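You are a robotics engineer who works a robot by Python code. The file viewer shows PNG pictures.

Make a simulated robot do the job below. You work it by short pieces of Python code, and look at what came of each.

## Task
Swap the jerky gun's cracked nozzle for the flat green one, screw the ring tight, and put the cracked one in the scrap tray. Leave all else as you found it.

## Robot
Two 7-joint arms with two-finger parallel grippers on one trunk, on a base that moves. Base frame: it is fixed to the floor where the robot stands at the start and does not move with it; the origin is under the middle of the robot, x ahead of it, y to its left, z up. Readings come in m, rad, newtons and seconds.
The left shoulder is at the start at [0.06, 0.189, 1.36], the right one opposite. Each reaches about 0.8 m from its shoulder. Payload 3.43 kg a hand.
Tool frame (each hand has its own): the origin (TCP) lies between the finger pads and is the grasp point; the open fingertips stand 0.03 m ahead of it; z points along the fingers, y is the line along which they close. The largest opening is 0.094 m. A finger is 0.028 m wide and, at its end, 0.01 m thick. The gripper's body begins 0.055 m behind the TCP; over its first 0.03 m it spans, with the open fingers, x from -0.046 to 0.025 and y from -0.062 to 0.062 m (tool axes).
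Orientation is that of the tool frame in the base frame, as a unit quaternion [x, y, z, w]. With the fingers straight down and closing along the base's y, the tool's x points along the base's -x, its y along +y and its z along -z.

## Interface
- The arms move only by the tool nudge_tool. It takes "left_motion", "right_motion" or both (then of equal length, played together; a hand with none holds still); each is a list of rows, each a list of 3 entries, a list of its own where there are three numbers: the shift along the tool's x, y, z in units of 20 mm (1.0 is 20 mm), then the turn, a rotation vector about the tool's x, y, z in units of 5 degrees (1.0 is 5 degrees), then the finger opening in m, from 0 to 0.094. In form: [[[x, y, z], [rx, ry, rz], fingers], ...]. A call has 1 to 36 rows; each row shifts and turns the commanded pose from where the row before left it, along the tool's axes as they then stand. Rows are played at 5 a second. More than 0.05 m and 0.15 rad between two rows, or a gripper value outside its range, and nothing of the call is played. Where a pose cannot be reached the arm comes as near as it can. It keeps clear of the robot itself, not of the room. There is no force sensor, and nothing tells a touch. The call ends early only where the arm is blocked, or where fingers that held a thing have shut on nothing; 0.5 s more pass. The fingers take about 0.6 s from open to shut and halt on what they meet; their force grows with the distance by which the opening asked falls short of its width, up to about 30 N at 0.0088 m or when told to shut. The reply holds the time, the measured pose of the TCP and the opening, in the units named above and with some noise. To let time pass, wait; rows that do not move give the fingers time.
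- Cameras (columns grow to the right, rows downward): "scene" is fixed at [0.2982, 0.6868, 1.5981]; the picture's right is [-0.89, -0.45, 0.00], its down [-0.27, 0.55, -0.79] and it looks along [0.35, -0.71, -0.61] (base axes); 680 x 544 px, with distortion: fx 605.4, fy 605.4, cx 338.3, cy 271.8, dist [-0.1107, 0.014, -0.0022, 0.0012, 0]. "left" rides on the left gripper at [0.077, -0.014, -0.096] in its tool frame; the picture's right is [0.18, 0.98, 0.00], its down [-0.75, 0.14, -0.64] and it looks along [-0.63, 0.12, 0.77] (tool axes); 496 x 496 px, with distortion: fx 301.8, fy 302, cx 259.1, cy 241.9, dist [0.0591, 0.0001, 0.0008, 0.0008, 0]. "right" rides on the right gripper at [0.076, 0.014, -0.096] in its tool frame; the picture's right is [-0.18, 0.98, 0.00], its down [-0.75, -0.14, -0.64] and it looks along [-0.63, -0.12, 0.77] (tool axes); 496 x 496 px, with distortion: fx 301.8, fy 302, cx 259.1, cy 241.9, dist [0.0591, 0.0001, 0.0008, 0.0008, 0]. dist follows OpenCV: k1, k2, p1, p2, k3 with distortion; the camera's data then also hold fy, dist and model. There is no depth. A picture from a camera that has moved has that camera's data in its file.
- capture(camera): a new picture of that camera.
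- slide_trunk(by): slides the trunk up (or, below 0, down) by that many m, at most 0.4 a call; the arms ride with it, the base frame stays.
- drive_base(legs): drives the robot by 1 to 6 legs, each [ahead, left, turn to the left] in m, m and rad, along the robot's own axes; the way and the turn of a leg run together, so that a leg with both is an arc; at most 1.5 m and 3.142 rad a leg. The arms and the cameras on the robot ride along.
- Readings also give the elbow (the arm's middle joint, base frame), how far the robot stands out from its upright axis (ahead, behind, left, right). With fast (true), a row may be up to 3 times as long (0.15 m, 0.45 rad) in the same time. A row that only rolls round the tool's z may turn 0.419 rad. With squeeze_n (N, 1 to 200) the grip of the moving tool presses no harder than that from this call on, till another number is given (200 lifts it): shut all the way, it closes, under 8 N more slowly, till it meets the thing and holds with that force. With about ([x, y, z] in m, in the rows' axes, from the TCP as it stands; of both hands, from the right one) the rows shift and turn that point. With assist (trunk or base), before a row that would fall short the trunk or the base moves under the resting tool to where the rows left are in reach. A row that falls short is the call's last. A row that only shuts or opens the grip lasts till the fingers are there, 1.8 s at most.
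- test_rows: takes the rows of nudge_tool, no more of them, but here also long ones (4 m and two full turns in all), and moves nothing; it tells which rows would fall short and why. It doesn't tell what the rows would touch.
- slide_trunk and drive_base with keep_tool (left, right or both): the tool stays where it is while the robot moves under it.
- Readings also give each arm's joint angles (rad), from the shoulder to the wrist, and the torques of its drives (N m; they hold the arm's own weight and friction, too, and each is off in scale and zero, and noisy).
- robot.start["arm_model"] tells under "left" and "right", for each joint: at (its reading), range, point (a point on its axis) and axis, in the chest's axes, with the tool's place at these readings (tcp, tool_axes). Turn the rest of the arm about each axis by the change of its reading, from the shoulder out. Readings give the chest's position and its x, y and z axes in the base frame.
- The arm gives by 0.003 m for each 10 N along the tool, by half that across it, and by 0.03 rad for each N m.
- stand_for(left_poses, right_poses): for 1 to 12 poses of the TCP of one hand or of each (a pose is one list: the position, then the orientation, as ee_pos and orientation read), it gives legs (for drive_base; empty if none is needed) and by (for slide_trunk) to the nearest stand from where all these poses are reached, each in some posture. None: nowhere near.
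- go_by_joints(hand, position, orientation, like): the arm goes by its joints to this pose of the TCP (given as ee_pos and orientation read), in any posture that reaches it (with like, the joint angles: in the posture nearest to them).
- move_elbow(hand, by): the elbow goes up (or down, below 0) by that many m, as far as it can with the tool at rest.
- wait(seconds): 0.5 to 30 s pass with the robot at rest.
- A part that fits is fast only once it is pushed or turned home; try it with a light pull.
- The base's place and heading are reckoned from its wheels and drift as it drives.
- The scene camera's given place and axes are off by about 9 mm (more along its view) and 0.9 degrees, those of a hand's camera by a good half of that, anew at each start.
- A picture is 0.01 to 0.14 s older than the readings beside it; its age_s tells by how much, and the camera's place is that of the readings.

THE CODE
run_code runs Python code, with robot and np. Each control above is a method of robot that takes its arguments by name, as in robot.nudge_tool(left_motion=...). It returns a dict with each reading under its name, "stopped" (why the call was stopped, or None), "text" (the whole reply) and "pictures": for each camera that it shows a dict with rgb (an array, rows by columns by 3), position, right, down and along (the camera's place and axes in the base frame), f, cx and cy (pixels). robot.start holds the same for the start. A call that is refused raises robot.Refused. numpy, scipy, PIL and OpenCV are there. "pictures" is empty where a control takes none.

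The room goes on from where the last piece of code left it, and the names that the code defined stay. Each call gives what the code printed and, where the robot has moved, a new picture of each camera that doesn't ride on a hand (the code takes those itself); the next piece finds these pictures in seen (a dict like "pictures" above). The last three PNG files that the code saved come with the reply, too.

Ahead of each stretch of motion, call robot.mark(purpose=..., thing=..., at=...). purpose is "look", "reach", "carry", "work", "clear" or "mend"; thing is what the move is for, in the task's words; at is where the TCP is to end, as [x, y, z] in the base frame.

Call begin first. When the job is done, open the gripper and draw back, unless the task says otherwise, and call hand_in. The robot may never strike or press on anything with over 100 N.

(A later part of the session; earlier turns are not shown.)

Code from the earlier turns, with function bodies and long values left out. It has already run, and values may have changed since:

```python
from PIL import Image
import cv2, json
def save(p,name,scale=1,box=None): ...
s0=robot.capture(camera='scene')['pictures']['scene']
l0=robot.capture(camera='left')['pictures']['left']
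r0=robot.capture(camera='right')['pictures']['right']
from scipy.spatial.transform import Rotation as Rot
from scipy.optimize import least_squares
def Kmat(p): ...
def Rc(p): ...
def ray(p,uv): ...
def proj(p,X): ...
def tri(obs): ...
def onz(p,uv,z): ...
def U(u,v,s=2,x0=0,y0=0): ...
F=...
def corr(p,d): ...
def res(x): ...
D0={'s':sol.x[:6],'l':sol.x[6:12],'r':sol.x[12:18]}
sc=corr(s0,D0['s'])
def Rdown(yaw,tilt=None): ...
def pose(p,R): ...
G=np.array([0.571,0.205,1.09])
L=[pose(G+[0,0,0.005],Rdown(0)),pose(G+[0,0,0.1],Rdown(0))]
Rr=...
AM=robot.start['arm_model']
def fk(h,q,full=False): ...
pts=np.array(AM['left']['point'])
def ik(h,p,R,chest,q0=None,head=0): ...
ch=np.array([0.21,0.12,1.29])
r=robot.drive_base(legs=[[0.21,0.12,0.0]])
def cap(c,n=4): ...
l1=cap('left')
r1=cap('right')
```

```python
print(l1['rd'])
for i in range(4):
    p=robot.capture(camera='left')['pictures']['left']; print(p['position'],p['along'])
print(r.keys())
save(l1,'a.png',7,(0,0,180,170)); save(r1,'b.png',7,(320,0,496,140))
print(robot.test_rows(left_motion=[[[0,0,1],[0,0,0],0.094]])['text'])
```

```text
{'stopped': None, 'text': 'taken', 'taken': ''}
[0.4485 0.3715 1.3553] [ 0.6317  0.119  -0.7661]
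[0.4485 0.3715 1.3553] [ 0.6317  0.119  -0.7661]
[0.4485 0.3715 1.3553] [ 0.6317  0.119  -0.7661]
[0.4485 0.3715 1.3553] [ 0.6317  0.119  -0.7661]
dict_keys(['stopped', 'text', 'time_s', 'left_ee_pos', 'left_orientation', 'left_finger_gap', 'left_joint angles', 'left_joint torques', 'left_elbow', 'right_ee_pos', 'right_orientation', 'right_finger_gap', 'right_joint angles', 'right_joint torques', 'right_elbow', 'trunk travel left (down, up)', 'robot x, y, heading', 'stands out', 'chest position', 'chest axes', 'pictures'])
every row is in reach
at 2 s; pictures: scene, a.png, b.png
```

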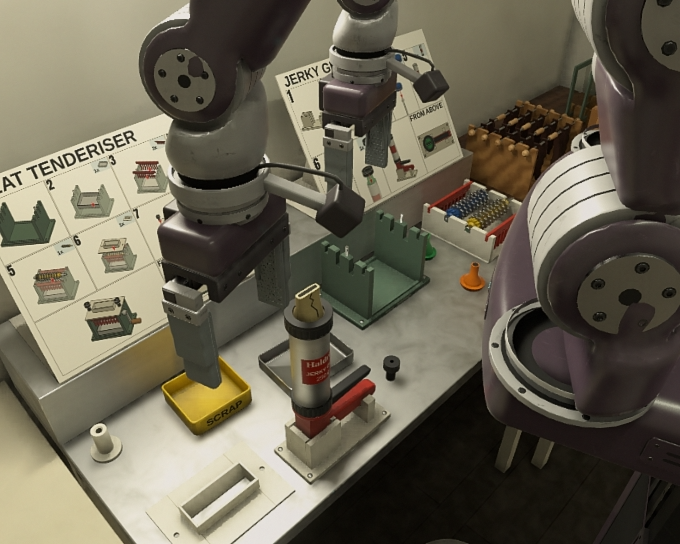

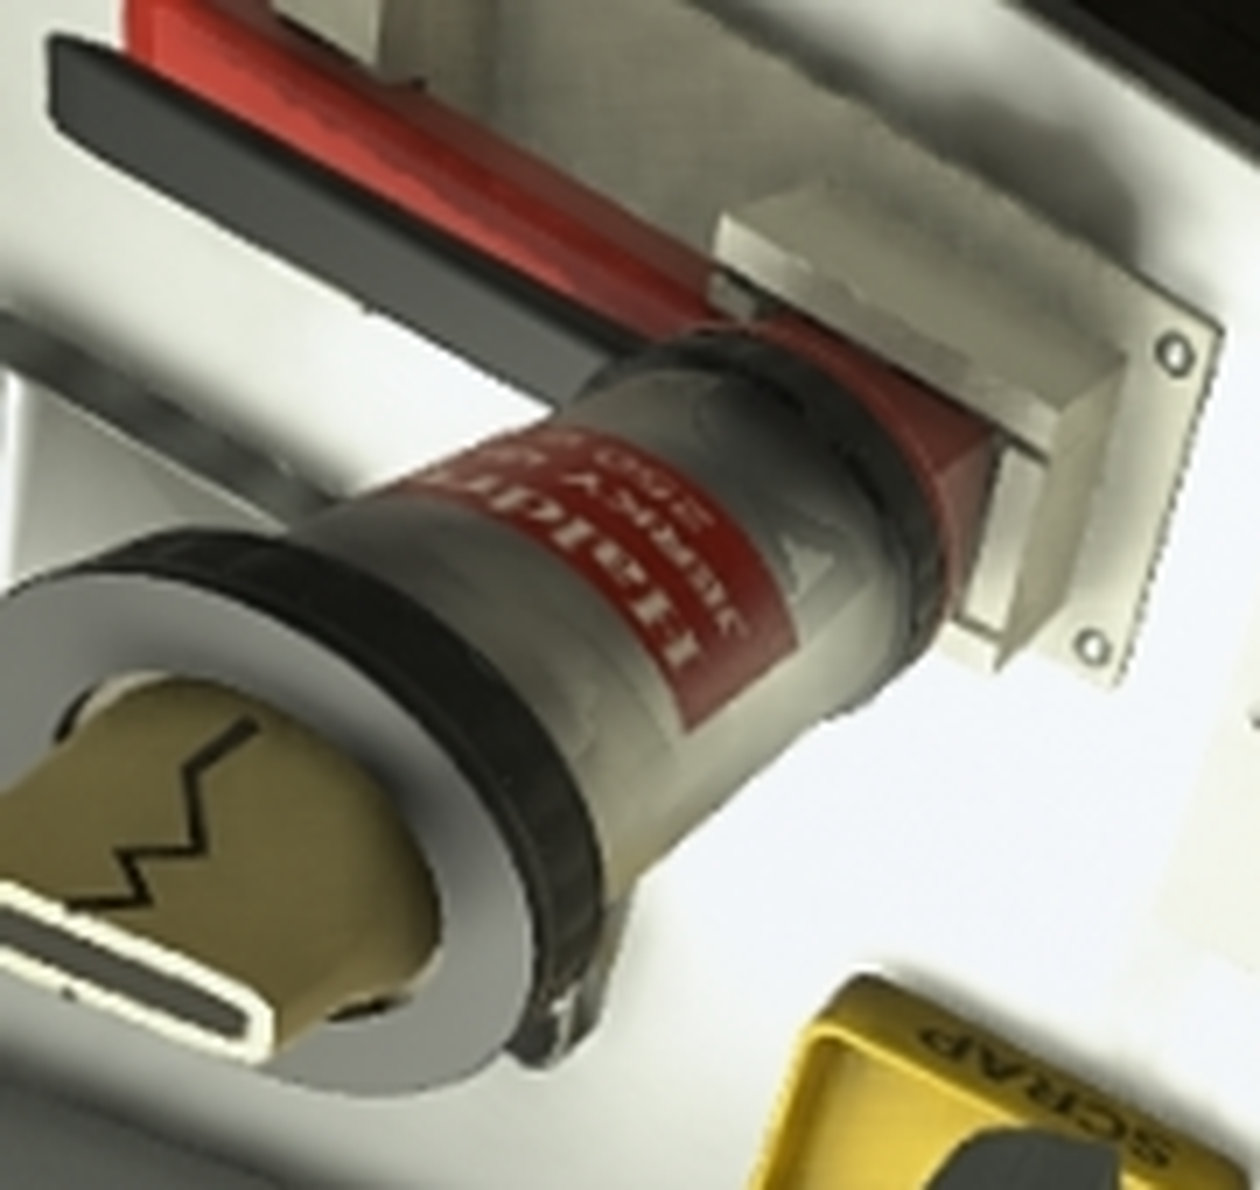

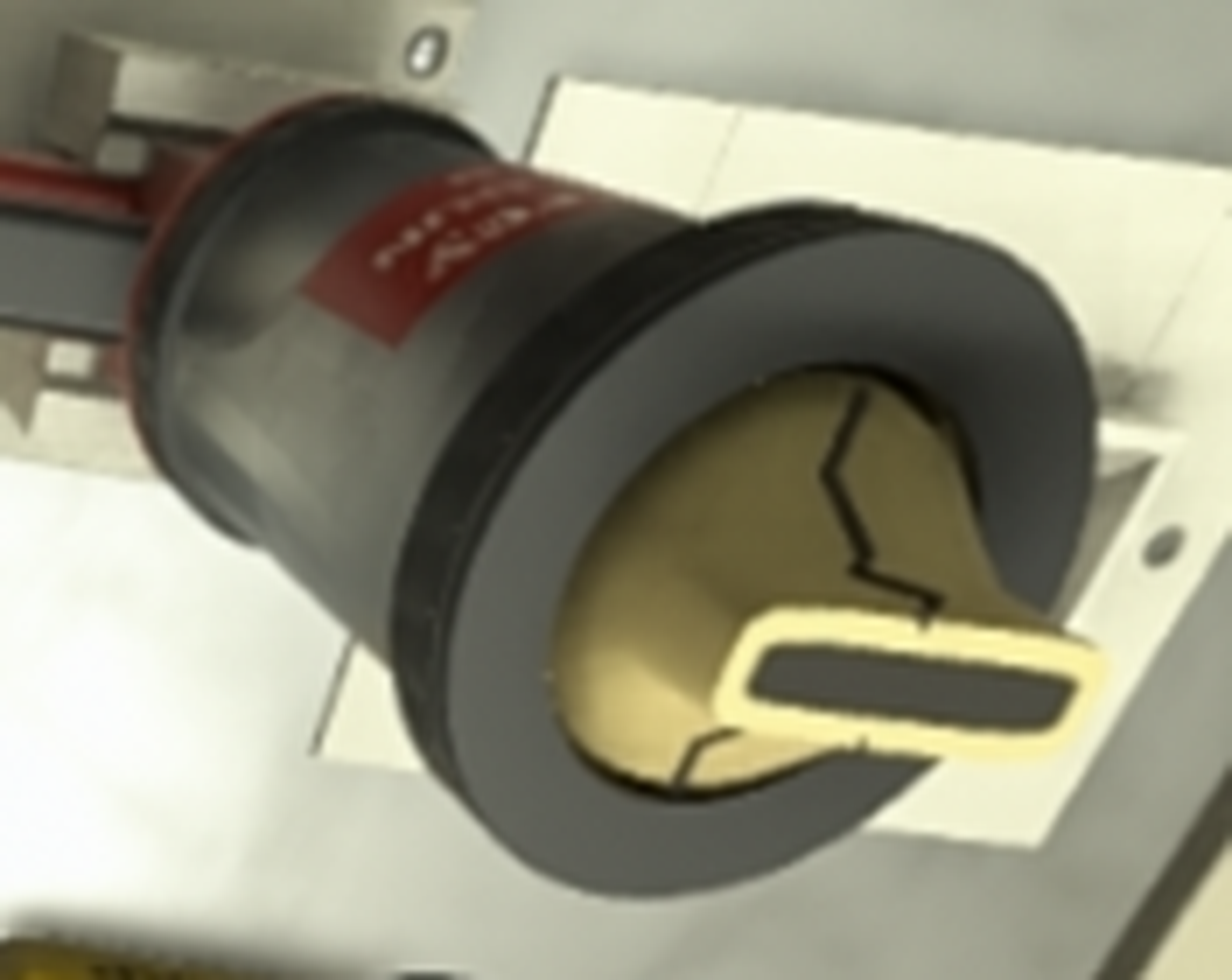

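```python
robot.mark(purpose='reach',thing='ring of the jerky gun',at=[0.525,0.385,1.197])
r=robot.slide_trunk(by=-0.06); print(r['text'])
l2=cap('left');r2=cap('right');s2=cap('scene')
save(l2,'l.png',2);save(r2,'r.png',2)
```

```text
time_s: 3.2
left_ee_pos: [0.5275, 0.3868, 1.1962]
left_orientation: [0.0, 1.0, -0.001, -0.001]
left_finger_gap: 0.094
left_joint angles: [0.288, 0.072, 0.183, 2.281, 0.0, 0.609, -0.288]
left_joint torques: [-0.25, -5.62, -5.62, -3.41, -0.06, -0.1, -0.08]
left_elbow: [0.3514, 0.3325, 1.6053]
right_ee_pos: [0.5583, 0.0895, 1.1855]
right_orientation: [0.0, 1.0, 0.0, -0.001]
right_finger_gap: 0.0941
right_joint angles: [-0.497, 0.225, 0.216, 2.044, 0.0, 0.656, 0.497]
right_joint torques: [-0.61, -7.8, -7.0, -3.29, 0.04, -0.19, 0.04]
right_elbow: [0.3882, -0.0048, 1.5831]
trunk travel left (down, up): [-0.872, 0.118]
robot x, y, heading: [0.2103, 0.1208, -0.003]
stands out: [0.402, 0.26, 0.327, 0.277]
chest position: [0.21, 0.1221, 1.3]
chest axes: [[1.0, 0.0002, -0.0004], [-0.0002, 1.0, -0.0004], [0.0004, 0.0004, 1.0]]
at 3 s; pictures: scene, l.png, r.png
```

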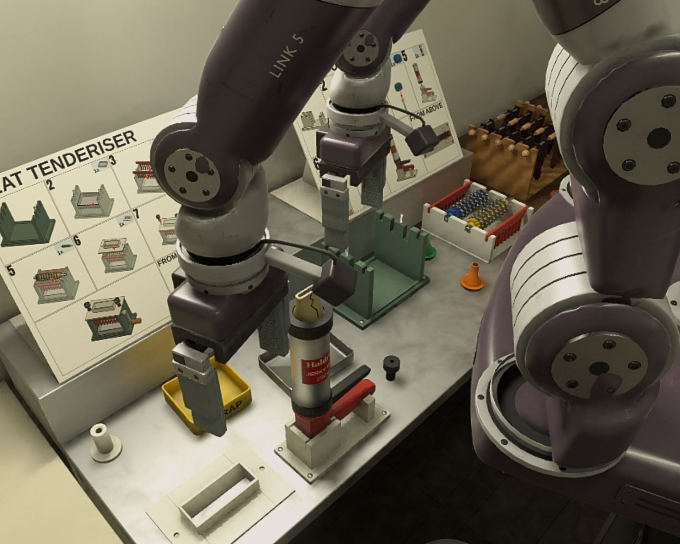

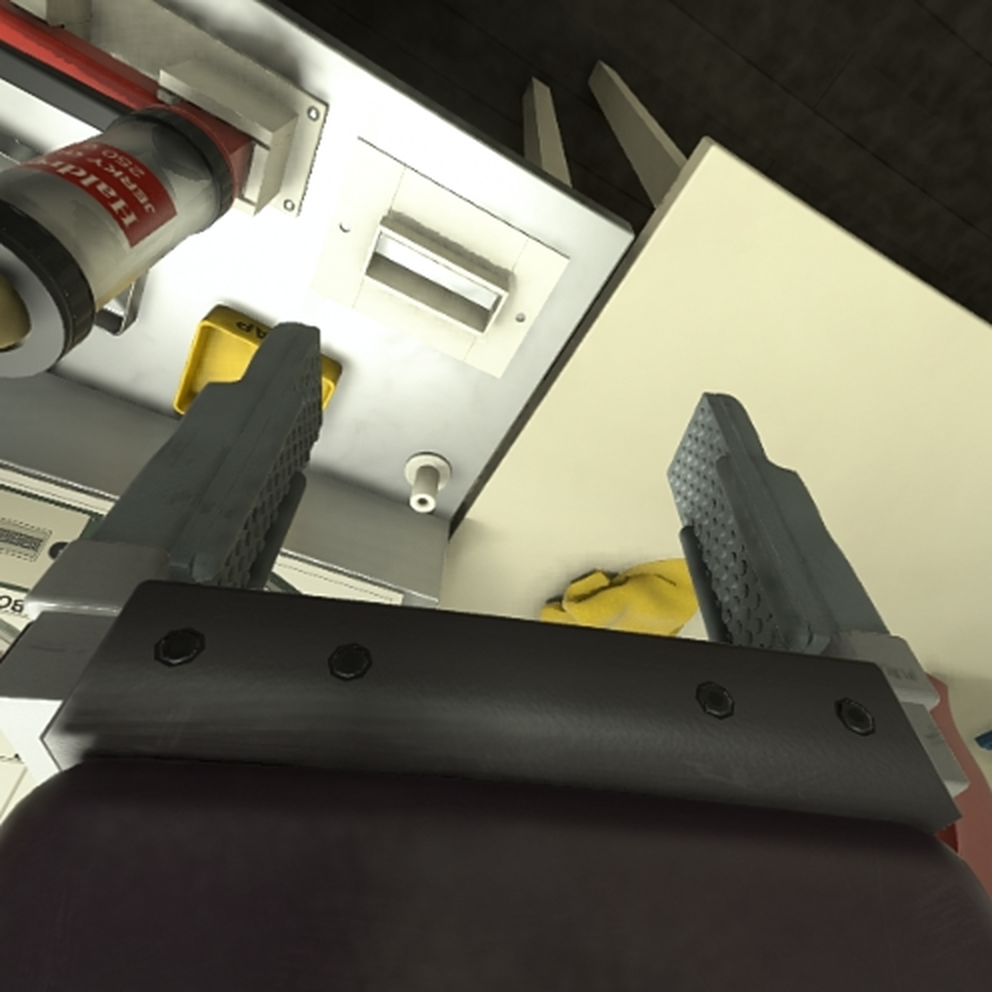

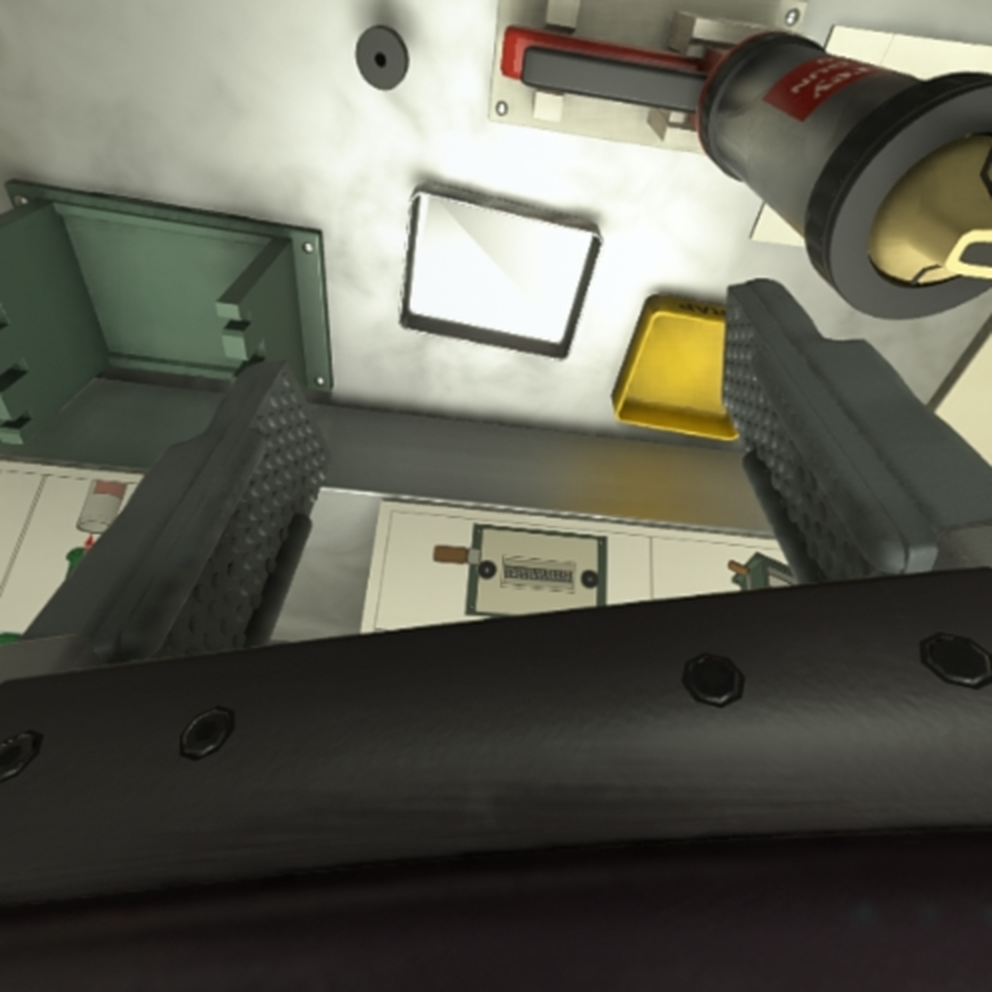

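```python
PIC={'s0':s0,'l0':l0,'r0':r0,'l1':l1,'r1':r1,'l2':l2,'r2':r2}
OBS=[] # (pic, name, uv)
def add(pn,s=2,x0=0,y0=0,**kw):
    for k,v in kw.items(): OBS.append((pn,k,U(v[0],v[1],s,x0,y0)))
for k in F:
    if k=='ringtop': continue
    for p,uv in F[k]: OBS.append((p['cam']+'0',k,uv))
add('s0',6,250,270,scrFL=(181,1075),cr1=(410,282),cr2=(401,242),cr3=(369,211),cr4=(378,182),cr5=(361,166))
add('r0',scrFR=(676,338))
add('l1',7,scrNL=(1175,354),scrFL=(1094,647),cr1=(254,720),cr2=(192,770),cr3=(200,850),cr4=(122,857),cr5=(146,902))
add('l1',hole1=(362,205),hole2=(521,290),white=(431,463))
add('r1',7,320,0,scrNL=(426,52),hole2=(1162,545),cr1=(863,392),cr2=(826,474),cr3=(869,555),cr4=(853,570),cr5=(938,603))
add('r1',nut=(399,52),scrFR=(505,96),gscr=(331,223),gscr2=(76,180),gscr3=(338,349),pinR=(21,333))
add('l2',scrNL=(313,113),scrFL=(289,205),hole1=(345,227),hole2=(520,317),white=(422,502))
add('r2',nut=(380,59),scrFR=(502,107),scrNL=(792,17),gscr=(308,247),gscr2=(20,200),gscr3=(320,381))
CIR=[]
def addc(pn,name,pts,s=2,x0=0,y0=0): CIR.append((pn,name,np.array([U(u,v,s,x0,y0) for u,v in pts])))
addc('r1','ring',[(870,227),(1000,255),(1075,340),(1097,440),(1085,540),(900,790),(780,865),(640,897),(520,860),(455,750),(448,650),(480,530),(560,400),(680,295),(780,245)],7,320,0)
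addc('l1','ring',[(0,612),(120,572),(260,602),(400,700),(500,830),(535,950),(490,1060),(380,1098),(250,1078)],7)
addc('s0','ring',[(204,260),(498,255),(350,349),(230,200),(470,195),(250,325),(450,325)],6,250,270)
CINIT={'ring':[0.571,0.205,1.09,0.03]}
def norm_pts(p,uv):
    return cv2.undistortPointsIter(np.array(uv,float).reshape(-1,1,2),Kmat(p),np.array(p['dist'],float),None,None,(cv2.TERM_CRITERIA_COUNT,50,0))[:,0]
SIG={'l1':(0.001,0.002),'r1':(0.001,0.002)}
def BA(verbose=True):
    global PT,CI,DM,CP
    names=sorted({k for _,k,_ in OBS if sum(1 for o in OBS if o[1]==k)>1}); pn=list(PIC); cn=sorted({k for _,k,_ in CIR})
    ob=[(a,k,norm_pts(PIC[a],uv)[0]) for a,k,uv in OBS if k in names]
    ci=[(a,k,norm_pts(PIC[a],uv)) for a,k,uv in CIR]
    R0={a:Rc(corr(PIC[a],np.zeros(6))) for a in pn}
    def unpack(x):
        D={'s':x[:6],'l':x[6:12],'r':x[12:18]}; od=x[18:21]; i=21
        E=dict(zip(pn,x[i:i+6*len(pn)].reshape(-1,6))); i+=6*len(pn)
        P=dict(zip(names,x[i:i+3*len(names)].reshape(-1,3))); i+=3*len(names)
        C=dict(zip(cn,x[i:].reshape(-1,4)))
        cams={}
        for a in pn:
            d=D[a[0]]+E[a]; o=PIC[a]['position']+R0[a]@d[:3]; R=R0[a]@cv2.Rodrigues(d[3:])[0]
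            if a in('l0','r0'):
                H=cv2.Rodrigues(np.array([0,0,od[2]]))[0]; o=H@o+[od[0],od[1],0]; R=H@R
            cams[a]=(o,R)
        return D,od,E,P,C,cams
    def res(x,show=False):
        D,od,E,P,C,cams=unpack(x)
        r=[D['s'][:3]/0.006,D['s'][3:]/0.009,D['l'][:3]/0.003,D['l'][3:]/0.0055,D['r'][:3]/0.003,D['r'][3:]/0.0055,od/[0.004,0.004,0.008]]
        for a in pn:
            s=SIG.get(a,(0.0004,0.001)); r+= [E[a][:3]/s[0],E[a][3:]/s[1]]
        for a,k,n in ob:
            o,R=cams[a]; c=(P[k]-o)@R; e=(c[:2]/c[2]-n)*PIC[a]['f']; r.append(e/0.4)
            if show and np.abs(e).max()>0.9: print('  resid',a,k,e)
        for a,k,n in ci:
            o,R=cams[a]; d=np.c_[n,np.ones(len(n))]@R.T; t=(C[k][2]-o[2])/d[:,2]; X=o+d*t[:,None]
            e=(np.linalg.norm(X[:,:2]-C[k][:2],axis=1)-C[k][3])/t*PIC[a]['f']; r.append(e/0.6)
            if show: print('  circ',a,k,np.round(np.sqrt(np.mean(e**2)),2))
        r.append([(P[a][2]-P[b][2])/0.0003 for a,b in [('scrNR','scrNL'),('scrFR','scrNL'),('scrFL','scrNL'),('gscr','gscr2'),('gscr','gscr3'),('hole1','hole2')]])
        return np.concatenate(r)
    x0=np.concatenate([np.zeros(21+6*len(pn))]+[tri([(PIC[a],uv) for a,kk,uv in OBS if kk==k])[0] for k in names]+[CINIT[k] for k in cn])
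    sol=least_squares(res,x0,x_scale=0.01,loss='soft_l1',f_scale=2)
    DM,od,E,PT,CI,cams=unpack(sol.x); CP={}
    for a in pn:
        q=dict(PIC[a]); q['position']=cams[a][0]; q['right'],q['down'],q['along']=cams[a][1].T; CP[a]=q
    if verbose:
        res(sol.x,True); print('cost',sol.cost,DM,od)
        for k in names: print(k,PT[k])
        sd=np.sqrt(np.diag(np.linalg.inv(sol.jac.T@sol.jac))); print(CI,sd[-4*len(cn):])
BA()
print(np.array(r['left_ee_pos'])-l2['position'],np.array(robot.start['left_ee_pos'])-l0['position'],r['left_orientation'])
```

```text
circ r1 ring 0.43
  circ l1 ring 0.78
  circ s0 ring 0.3
cost 40.87899222304847 {'s': array([ 0.0065,  0.0035,  0.0107, -0.0109,  0.0093, -0.0022]), 'l': array([ 0.0027, -0.001 , -0.0116, -0.0076, -0.0015,  0.0076]), 'r': array([ 0.0009,  0.0035,  0.0072, -0.0003,  0.0084,  0.0027])} [0.0006 0.0033 0.0006]
cr1 [0.5466 0.2142 1.1034]
cr2 [0.5512 0.2097 1.109 ]
cr3 [0.5571 0.2118 1.1156]
cr4 [0.5564 0.2079 1.1214]
cr5 [0.5584 0.2125 1.1276]
gscr [ 0.6108 -0.0694  0.8325]
gscr2 [ 0.5524 -0.242   0.8325]
gscr3 [ 0.7149 -0.1043  0.8325]
hole1 [0.6141 0.2731 0.8236]
hole2 [0.6609 0.4164 0.8235]
nut [0.5157 0.0223 0.8595]
orange [ 0.4625 -0.2748  0.8743]
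pinL [ 0.6589 -0.1025  0.9639]
pinR [ 0.6112 -0.2447  0.9634]
scrFL [0.6044 0.2354 0.8295]
scrFR [0.5538 0.0832 0.8296]
scrNL [0.5437 0.2553 0.8295]
scrNR [0.4932 0.1033 0.8296]
white [0.8408 0.3533 0.8702]
{'ring': array([0.563 , 0.2088, 1.1013, 0.0294])} [0.0036 0.0024 0.0044 0.0003]
[ 0.0755  0.014  -0.0976] [ 0.0753  0.0145 -0.0968] [0.0, 1.0, -0.001, -0.001]
at 3 s; pictures: none, as the robot has not moved
```

```python
CMD={h:[np.array(r[h+'_ee_pos']),Rot.from_quat([0,1,0,0]),0.094] for h in('left','right')}
def seg(a,b,n,ease=False):
    out=[];rv=(b[1]*a[1].inv()).as_rotvec()
    for i in range(1,n+1):
        s=i/n
        if ease: s=0.5*s+0.5*(3*s*s-2*s**3)
        out.append([a[0]+(np.array(b[0])-a[0])*s,Rot.from_rotvec(rv*s)*a[1],a[2]+(b[2]-a[2])*s])
    return out
def rows(h,path):
    cur=CMD[h];out=[]
    for p in path:
        d=cur[1].inv().apply(np.array(p[0])-cur[0])/0.02; w=np.degrees((cur[1].inv()*p[1]).as_rotvec())/5
        out.append([[float(v) for v in d],[float(v) for v in w],float(np.clip(p[2],0,0.094))]); cur=p
    return out
def yawof(R):
    y=R.apply([0,1,0]); return np.degrees(np.arctan2(-y[0],y[1]))
def rep(r,hs=('left','right')):
    print('t',r['time_s'],'stopped',r['stopped'],'chest',r['chest position'])
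    for h in hs:
        R=Rot.from_quat(r[h+'_orientation'])
        print(h,r[h+'_ee_pos'],'yaw %.1f'%yawof(R),'gap',r[h+'_finger_gap'],'err mm',np.round((np.array(r[h+'_ee_pos'])-CMD[h][0])*1000,1),'deg',np.round(np.degrees((R*CMD[h][1].inv()).as_rotvec()),2))
        print('   q',r[h+'_joint angles'],'tau',r[h+'_joint torques'])
def play(left=None,right=None,test=False,**kw):
    global r
    a={}
    if left: a['left_motion']=rows('left',left)
    if right: a['right_motion']=rows('right',right)
    t=robot.test_rows(**a)['text']
    if test or not t.startswith('every row'): print('TEST:',t); return None
    r=robot.nudge_tool(**a,**kw)
    if left: CMD['left']=[np.array(left[-1][0]),left[-1][1],left[-1][2]]
    if right: CMD['right']=[np.array(right[-1][0]),right[-1][1],right[-1][2]]
    rep(r,[h for h,p in(('left',left),('right',right)) if p]); return r
robot.mark(purpose='reach',thing='ring of the jerky gun',at=[0.56,0.245,1.185])
play(left=seg(CMD['left'],[[0.56,0.245,1.185],Rdown(-90),0.094],11),right=seg(CMD['right'],[[0.53,-0.08,1.19],Rdown(72),0.094],11,True))
print(r['text'])
l3=cap('left');r3=cap('right')
save(l3,'l.png',2);save(r3,'r.png',2)
```

```text
t 6.6 stopped None chest [0.2123, 0.1213, 1.3009]
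left [0.5582, 0.2438, 1.1864] yaw -90.1 gap 0.094 err mm [-1.8 -1.2  1.4] deg [-0.16 -0.   -0.08]
   q [-0.223, 0.152, 0.206, 2.176, 0.005, 0.604, -1.353] tau [-0.23, -6.99, -6.38, -3.63, -0.02, -0.02, -0.09]
right [0.5287, -0.0812, 1.1909] yaw 72.0 gap 0.0941 err mm [-1.3 -1.2  0.9] deg [-0.07  0.09  0.02]
   q [0.051, 0.014, 0.267, 2.276, 0.0, 0.585, -1.309] tau [-0.19, -5.52, -6.03, -3.1, 0.0, -0.04, -0.05]
time_s: 6.6
left_ee_pos: [0.5582, 0.2438, 1.1864]
left_orientation: [0.708, 0.707, -0.001, 0.001]
left_finger_gap: 0.094
left_joint angles: [-0.223, 0.152, 0.206, 2.176, 0.005, 0.604, -1.353]
left_joint torques: [-0.23, -6.99, -6.38, -3.63, -0.02, -0.02, -0.09]
left_elbow: [0.3809, 0.2881, 1.5969]
right_ee_pos: [0.5287, -0.0812, 1.1909]
right_orientation: [-0.588, 0.809, 0.0, -0.001]
right_finger_gap: 0.0941
right_joint angles: [0.051, 0.014, 0.267, 2.276, 0.0, 0.585, -1.309]
right_joint torques: [-0.19, -5.52, -6.03, -3.1, 0.0, -0.04, -0.05]
right_elbow: [0.3468, -0.0725, 1.5998]
left joints allow a turn about the tool's z of: [1.571, -4.363]
right joints allow a turn about the tool's z of: [4.189, -1.571]
trunk travel left (down, up): [-0.872, 0.118]
robot x, y, heading: [0.2103, 0.1208, -0.003]
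stands out: [0.41, 0.26, 0.267, 0.298]
chest position: [0.2123, 0.1213, 1.3009]
chest axes: [[1.0, 0.0002, -0.0006], [-0.0002, 1.0, 0.0002], [0.0006, -0.0002, 1.0]]
at 7 s; pictures: scene, l.png, r.png
```

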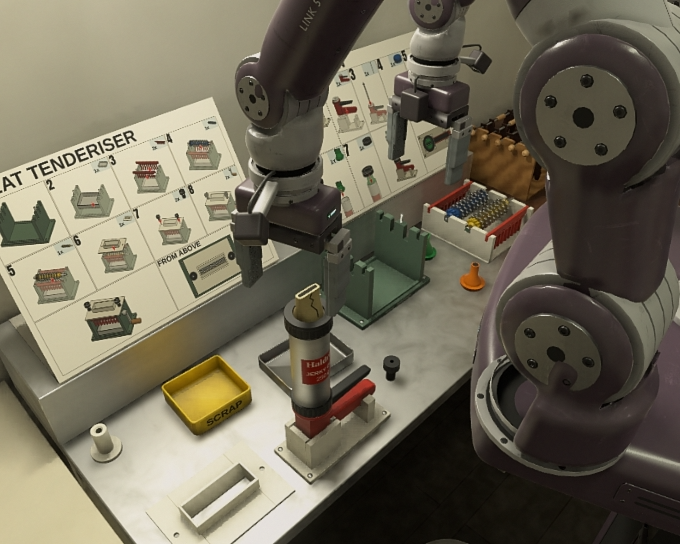

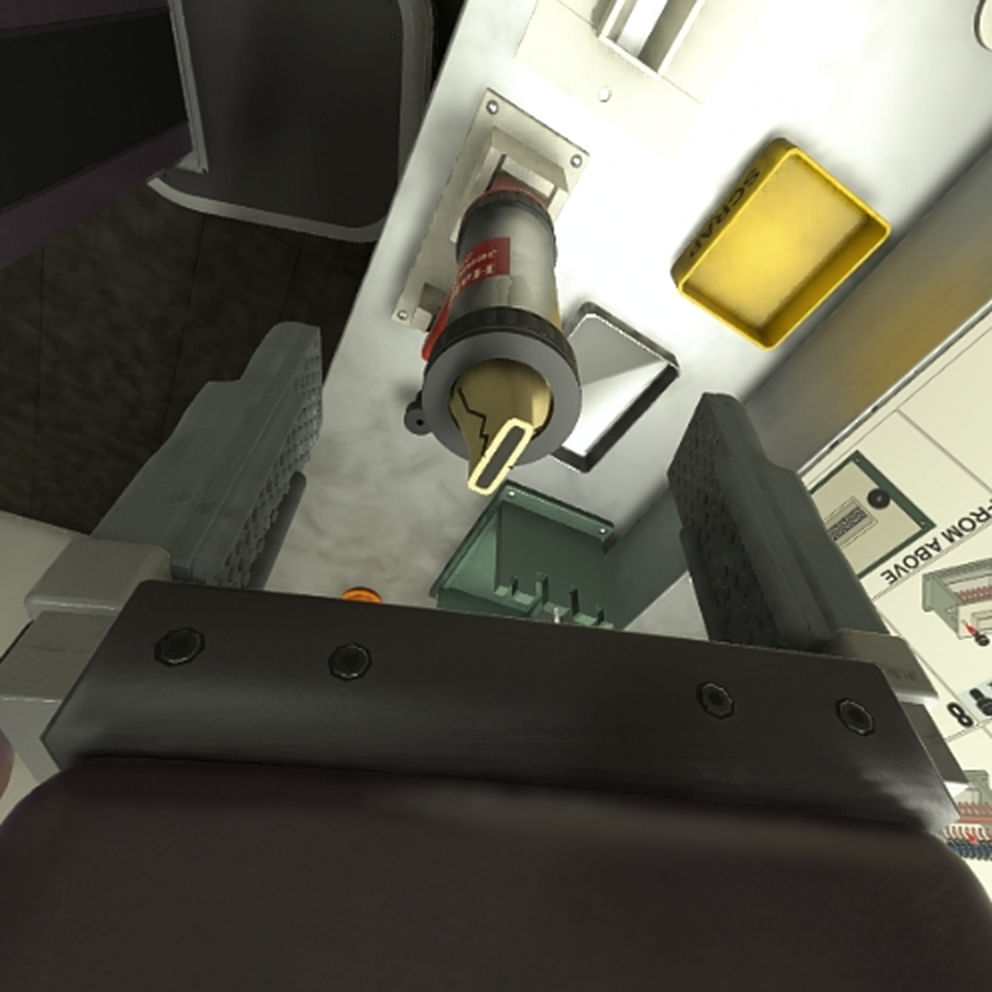

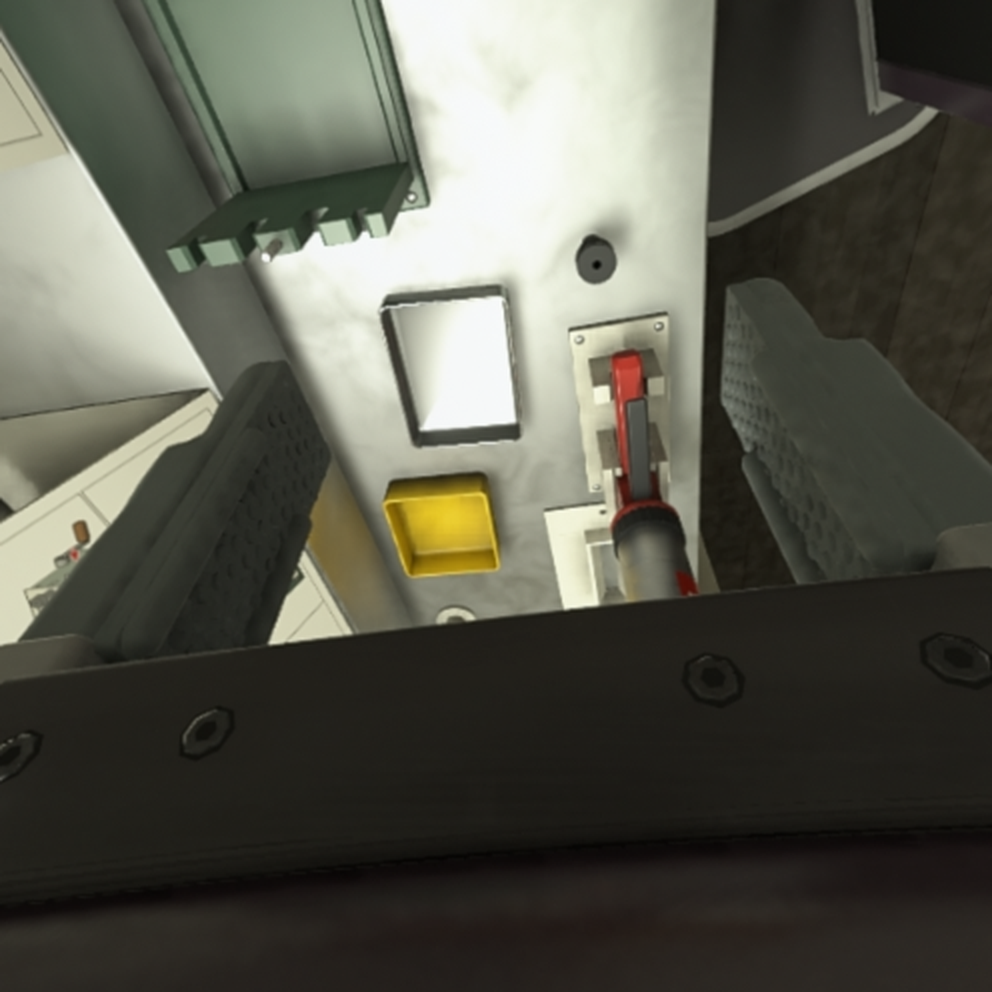

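```python
PIC['l3']=l3;PIC['r3']=r3
add('l3',scrNL=(492,107),scrFL=(576,160),scrNR=(403,314),hole1=(604,94),nut=(419,422),gscr=(511,493),gscr3=(601,530))
add('r3',nut=(597,264),scrFR=(579,340),scrNR=(658,326),scrFL=(596,487),hole1=(602,512),gscr=(412,197),pinL=(266,257))
save(l3,'a.png',9,(195,140,305,255))
print(np.array(r['left_ee_pos'])-l3['position'],np.array(r['right_ee_pos'])-r3['position'])
```

```text
[ 0.0133 -0.0775 -0.0961] [ 0.0365  0.0679 -0.0946]
at 7 s; pictures: a.png
```

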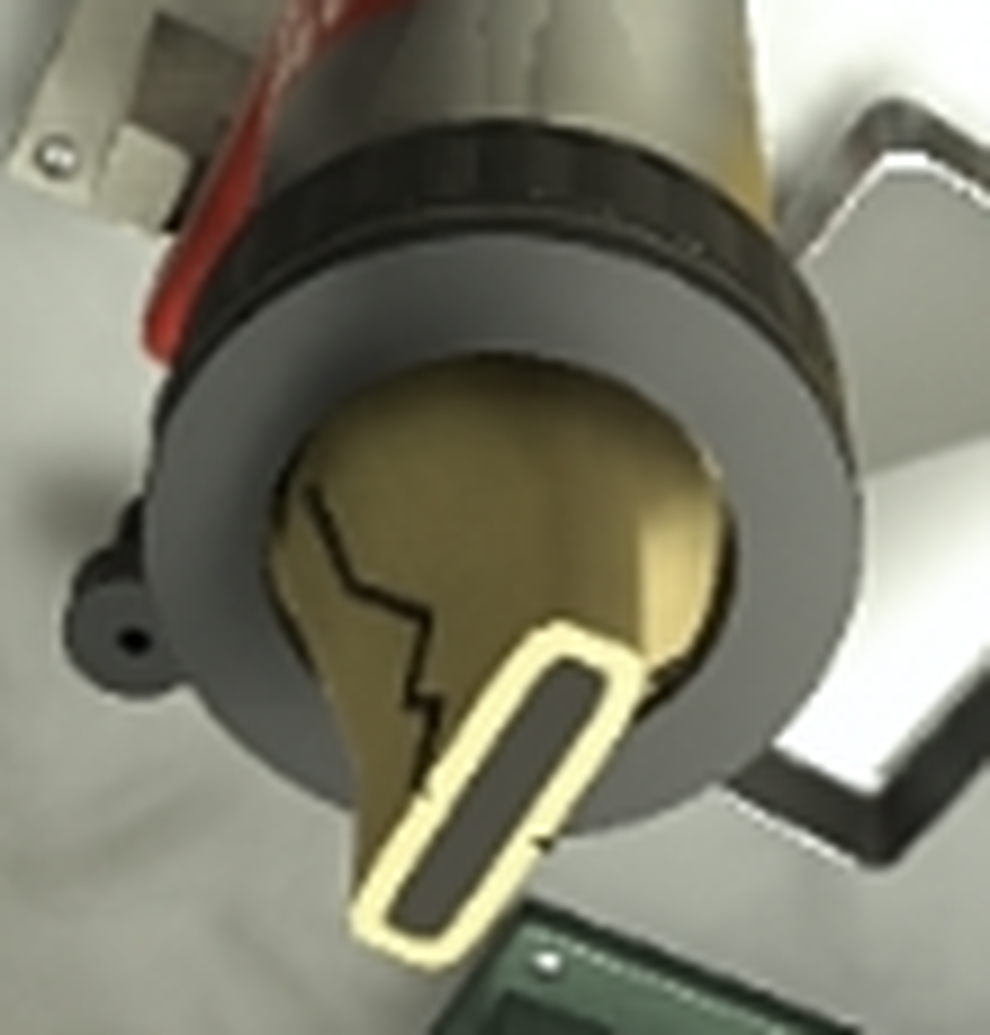

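```python
add('l3',9,195,140,cr1=(309,484),cr2=(354,586),cr3=(424,617),cr4=(412,701),cr5=(437,703),tip=(497,795))
add('r1',7,320,0,tip=(912,686)); add('s0',6,250,270,tip=(346,126))
addc('l3','ring',[(500,233),(650,258),(780,345),(852,470),(858,570),(815,690),(720,783),(600,832),(340,805),(220,722),(152,600),(148,490),(200,365),(330,263)],9,195,140)
BA()
```

```text
circ r1 ring 0.46
  circ l1 ring 0.78
  circ s0 ring 0.37
  circ l3 ring 0.21
cost 48.174812337779414 {'s': array([ 0.0098,  0.0031,  0.009 , -0.011 ,  0.0048, -0.0013]), 'l': array([ 0.0034, -0.0016, -0.0134, -0.0111,  0.0008,  0.0059]), 'r': array([ 0.0008,  0.0035,  0.0067, -0.0026,  0.0122,  0.0013])} [0.0005 0.0027 0.0002]
cr1 [0.5464 0.2147 1.104 ]
cr2 [0.551  0.2101 1.1099]
cr3 [0.5568 0.2123 1.1165]
cr4 [0.5563 0.2084 1.1222]
cr5 [0.5581 0.213  1.1284]
gscr [ 0.6125 -0.0688  0.8321]
gscr2 [ 0.5545 -0.2417  0.8322]
gscr3 [ 0.717  -0.1034  0.8321]
hole1 [0.6146 0.2745 0.8246]
hole2 [0.6612 0.418  0.8246]
nut [0.5167 0.0229 0.8598]
orange [ 0.4646 -0.2751  0.8735]
pinL [ 0.6603 -0.1017  0.9645]
pinR [ 0.613  -0.2444  0.9634]
scrFL [0.6054 0.2363 0.8296]
scrFR [0.5549 0.0841 0.8297]
scrNL [0.5443 0.2562 0.8297]
scrNR [0.4943 0.104  0.8297]
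tip [0.563  0.2096 1.134 ]
white [0.8412 0.3553 0.872 ]
{'ring': array([0.5629, 0.2092, 1.1022, 0.0295])} [0.0006 0.0006 0.0031 0.0001]
at 7 s; pictures: none, as the robot has not moved
```

```python
def over(p,pts3,name,scale,box,gamma=1,lines=None):
    im=Image.fromarray((255*(p['rgb']/255.)**gamma).astype(np.uint8)).crop(box); im=np.array(im.resize((im.width*scale,im.height*scale),Image.LANCZOS))
    if pts3 is not None and len(pts3):
        for u,v in proj(p,np.array(pts3,float)):
            cv2.circle(im,(int(round((u+0.5-box[0])*scale)),int(round((v+0.5-box[1])*scale))),2,(255,0,255),-1)
    Image.fromarray(im).save(name)
def tool2w(h,pts,rr=None):
    rr=rr or r
    return Rot.from_quat(rr[h+'_orientation']).apply(pts)+rr[h+'_ee_pos']
fp=[[x,y,z] for x in(-0.014,0.014) for y in(-0.047,0.047) for z in(0.03,0.02,0.01,0,-0.01,-0.02)]
over(CP['l3'],tool2w('left',fp),'a.png',5,(110,130,400,330),0.6)
over(CP['r3'],tool2w('right',fp),'b.png',5,(110,130,400,330),0.6)
r_3=r
```

```text
at 7 s; pictures: a.png, b.png
```

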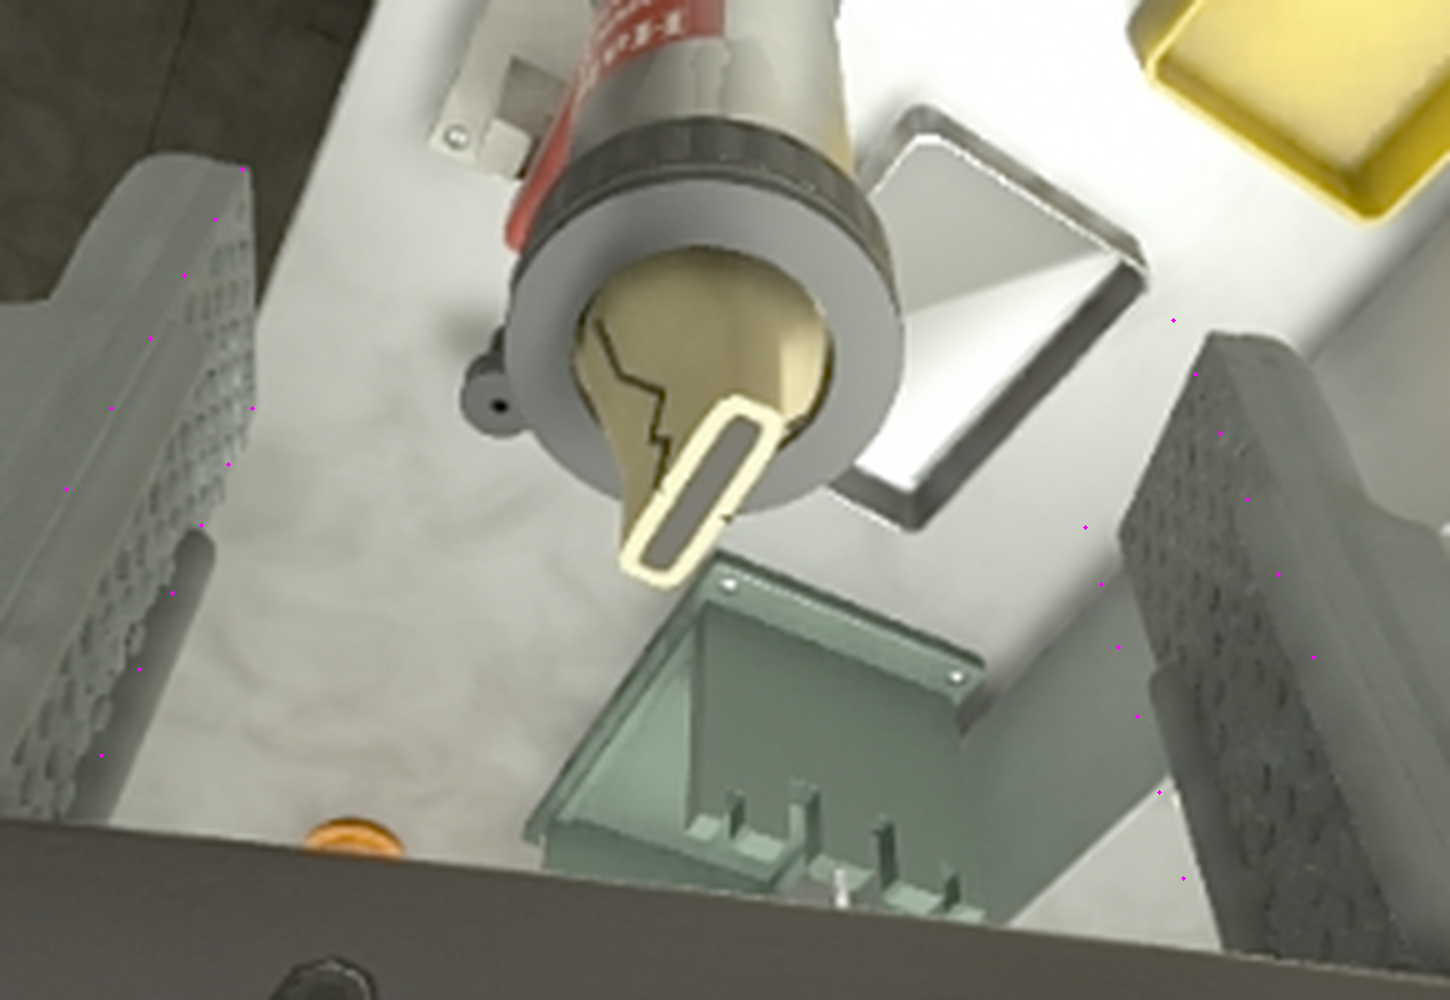

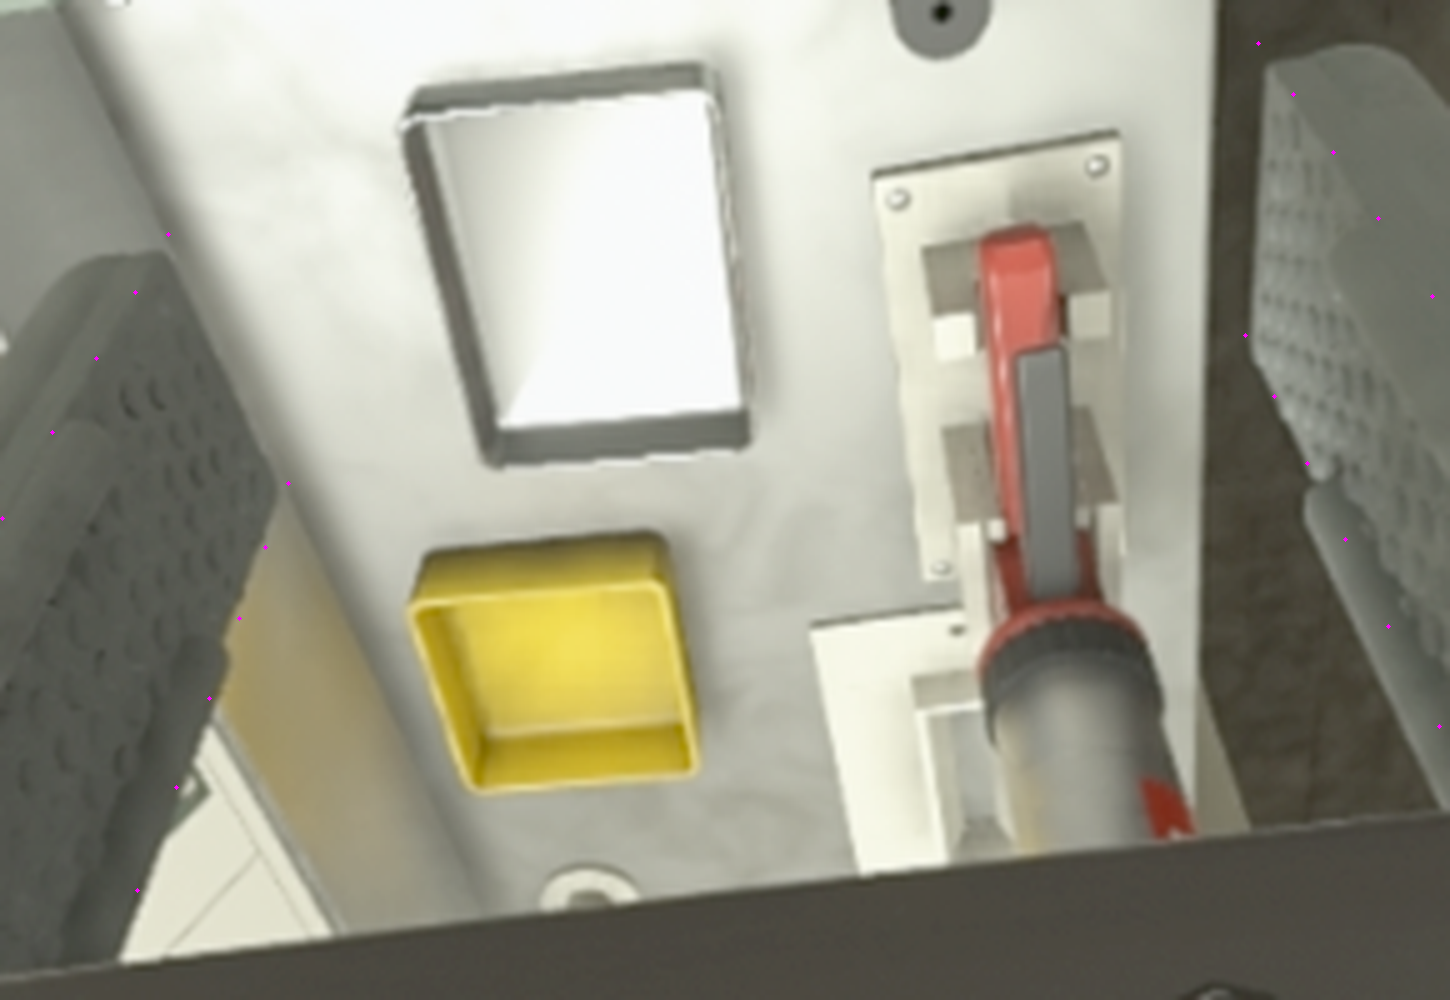

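```python
def nominal(h):
    s=1 if h=='l' else -1; a=np.radians(10.6); b=np.arcsin(0.768)
    right=np.array([s*np.sin(a),np.cos(a),0]); along=np.array([-np.cos(b)*np.cos(a),s*np.cos(b)*np.sin(a),np.sin(b)])
    return np.array([0.0765,-s*0.0143,-0.096]),np.array([right,np.cross(along,right),along]).T
for p,h,rr in[(l3,'left',r),(r3,'right',r),(l0,'left',robot.start),(r0,'right',robot.start)]:
    R=Rot.from_quat(rr[h+'_orientation']).inv(); print(R.apply(p['position']-np.array(rr[h+'_ee_pos'])),R.apply(p['along']),R.apply(p['right']))
print(nominal('l')[1].T)
TF={'l':[((1,-1),U(249,167,5,110,130)),((-1,-1),U(257,405,5,110,130)),((1,1),U(1210,333,5,110,130)),((-1,1),U(1118,535,5,110,130))],
    'r':[((1,-1),U(165,250,5,110,130)),((-1,-1),U(279,492,5,110,130)),((1,1),U(1266,68,5,110,130)),((-1,1),U(1251,352,5,110,130))]}
TB={'l':[((1,-1),U(179,647)),((0,-1),U(350,661)),((0,1),U(715,699)),((1,1),U(855,716))],
    'r':[((0,-1),U(207,732)),((0,1),U(713,679)),((1,1),U(957,660))]}
def BA(verbose=True):
    global PT,CI,DM,CP
    names=sorted({k for _,k,_ in OBS if sum(1 for o in OBS if o[1]==k)>1}); pn=list(PIC); cn=sorted({k for _,k,_ in CIR})
    ob=[(a,k,norm_pts(PIC[a],uv)[0]) for a,k,uv in OBS if k in names]
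    ci=[(a,k,norm_pts(PIC[a],uv)) for a,k,uv in CIR]
    R0={a:Rc(corr(PIC[a],np.zeros(6))) for a in pn}
    tf={h:[(s,norm_pts(l0,uv)[0]) for s,uv in TF[h]] for h in 'lr'}; tb={h:[(s,norm_pts(l0,uv)[0]) for s,uv in TB[h]] for h in 'lr'}
    NM={h:nominal(h) for h in 'lr'}
    g0=np.array([0.014,0.047,0.03,0.025,0.025,0.045,-0.06])
    def unpack(x):
        D={'s':x[:6],'l':x[6:12],'r':x[12:18]}; od=x[18:28]; i=28
        E=dict(zip(pn,x[i:i+6*len(pn)].reshape(-1,6))); i+=6*len(pn)
        P=dict(zip(names,x[i:i+3*len(names)].reshape(-1,3))); i+=3*len(names)
        C=dict(zip(cn,x[i:].reshape(-1,4)))
        cams={}
        for a in pn:
            d=D[a[0]]+E[a]; o=PIC[a]['position']+R0[a]@d[:3]; R=R0[a]@cv2.Rodrigues(d[3:])[0]
            if a in('l0','r0'):
                H=cv2.Rodrigues(np.array([0,0,od[2]]))[0]; o=H@o+[od[0],od[1],0]; R=H@R
            cams[a]=(o,R)
        return D,od,E,P,C,cams
    def res(x,show=False):
        D,od,E,P,C,cams=unpack(x)
        r=[D['s'][:3]/[.005,.005,.012],D['s'][3:]/0.009,D['l'][:3]/[.003,.003,.008],D['l'][3:]/0.007,D['r'][:3]/[.003,.003,.008],D['r'][3:]/0.007,od/[0.004,0.004,0.008,.001,.0006,.001,.002,.02,.02,.02]]
        g=g0+od[3:]
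        for h in 'lr':
            o=NM[h][0]+NM[h][1]@D[h][:3]; R=NM[h][1]@cv2.Rodrigues(D[h][3:])[0]
            for X,n in [([s[0]*g[0],s[1]*g[1],g[2]],n) for s,n in tf[h]]+[([g[3],s[1]*g[4+s[0]],g[6]],n) for s,n in tb[h]]:
                c=(np.array(X)-o)@R; e=(c[:2]/c[2]-n)*302; r.append(e/0.7)
                if show and np.abs(e).max()>1: print('  tool',h,np.array(X),e)
        for a in pn:
            s=SIG.get(a,(0.0004,0.001)); r+= [E[a][:3]/s[0],E[a][3:]/s[1]]
        for a,k,n in ob:
            o,R=cams[a]; c=(P[k]-o)@R; e=(c[:2]/c[2]-n)*PIC[a]['f']; r.append(e/0.4)
            if show and np.abs(e).max()>0.9: print('  resid',a,k,e)
        for a,k,n in ci:
            o,R=cams[a]; d=np.c_[n,np.ones(len(n))]@R.T; t=(C[k][2]-o[2])/d[:,2]; X=o+d*t[:,None]
            e=(np.linalg.norm(X[:,:2]-C[k][:2],axis=1)-C[k][3])/t*PIC[a]['f']; r.append(e/0.6)
            if show: print('  circ',a,k,np.round(np.sqrt(np.mean(e**2)),2))
        r.append([(P[a][2]-P[b][2])/0.0003 for a,b in [('scrNR','scrNL'),('scrFR','scrNL'),('scrFL','scrNL'),('gscr','gscr2'),('gscr','gscr3'),('hole1','hole2')]])
        return np.concatenate(r)
    x0=np.concatenate([np.zeros(28+6*len(pn))]+[tri([(PIC[a],uv) for a,kk,uv in OBS if kk==k])[0] for k in names]+[CINIT[k] for k in cn])
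    sol=least_squares(res,x0,x_scale=0.01,loss='soft_l1',f_scale=2)
    DM,od,E,PT,CI,cams=unpack(sol.x); CP={}
    for a in pn:
        q=dict(PIC[a]); q['position']=cams[a][0]; q['right'],q['down'],q['along']=cams[a][1].T; CP[a]=q
    if verbose:
        res(sol.x,True); print('cost',sol.cost,DM,od[:3],g0+od[3:])
        for k in names: print(k,PT[k],end='; ')
        sd=np.sqrt(np.diag(np.linalg.inv(sol.jac.T@sol.jac))); print(CI,sd[-4*len(cn):])
BA()
```

```text
[ 0.0772 -0.0134 -0.0963] [-0.6292  0.1186  0.7682] [ 0.1843  0.9828 -0.0007]
[ 0.076   0.0139 -0.0945] [-0.6335 -0.1185  0.7646] [-0.184   0.9829 -0.    ]
[ 0.0755 -0.0145 -0.0966] [-0.6312  0.1175  0.7666] [0.1837 0.983  0.0006]
[ 0.0765  0.0131 -0.096 ] [-0.63   -0.1178  0.7676] [-0.1836  0.983   0.0002]
[[ 0.184   0.9829  0.    ]
 [-0.7549  0.1413 -0.6404]
 [-0.6295  0.1178  0.768 ]]
  circ r1 ring 0.45
  circ l1 ring 0.77
  circ s0 ring 0.37
  circ l3 ring 0.2
cost 49.74586338280863 {'s': array([ 0.012 ,  0.0039,  0.0118, -0.0108,  0.0023, -0.0037]), 'l': array([ 0.002 , -0.0024, -0.012 , -0.0104,  0.003 ,  0.0031]), 'r': array([ 0.0006,  0.0023,  0.0074, -0.0041,  0.0136, -0.0031])} [ 0.0008  0.0027 -0.0005] [ 0.0137  0.0479  0.0299  0.0242  0.0217  0.0396 -0.0643]
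cr1 [0.5459 0.2144 1.1033]; cr2 [0.5505 0.2098 1.1091]; cr3 [0.5563 0.2121 1.1157]; cr4 [0.5558 0.2081 1.1214]; cr5 [0.5576 0.2128 1.1277]; gscr [ 0.6132 -0.0687  0.8315]; gscr2 [ 0.5559 -0.2419  0.8316]; gscr3 [ 0.7177 -0.103   0.8315]; hole1 [0.6138 0.274  0.8244]; hole2 [0.6598 0.4171 0.8243]; nut [0.5171 0.0225 0.8592]; orange [ 0.4662 -0.2759  0.8724]; pinL [ 0.6608 -0.1014  0.9638]; pinR [ 0.6144 -0.2445  0.9625]; scrFL [0.6048 0.2359 0.8292]; scrFR [0.555  0.0837 0.8293]; scrNL [0.5438 0.2555 0.8293]; scrNR [0.4944 0.1034 0.8292]; tip [0.5625 0.2094 1.1332]; white [0.8398 0.3552 0.8711]; {'ring': array([0.5624, 0.209 , 1.1015, 0.0294])} [0.0004 0.0005 0.0012 0.0001]
at 7 s; pictures: none, as the robot has not moved
```

```python
G=CI['ring'][:3].copy()
robot.mark(purpose='reach',thing='ring of the jerky gun',at=[G[0],G[1],1.155])
play(left=seg(CMD['left'],[[G[0]+0.001,G[1]+0.0005,1.155],Rdown(-180),0.094],11))
print([l for l in r['text'].split('\n') if 'allow' in l])
l4=cap('left'); r_4=r
save(l4,'l.png',2);save(l4,'a.png',7,(180,130,330,290))
```

```text
t 9.3 stopped None chest [0.2127, 0.1211, 1.3009]
left [0.5639, 0.2082, 1.1567] yaw 179.8 gap 0.094 err mm [ 0.5 -1.3  1.7] deg [-0.11  0.   -0.23]
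   q [-0.333, 0.23, 0.265, 2.121, 0.005, 0.524, -2.819] tau [-0.69, -8.9, -6.64, -3.03, 0.01, -0.12, -0.04]
["left joints allow a turn about the tool's z of: [0.175, -5.76]"]
at 9 s; pictures: scene, l.png, a.png
```

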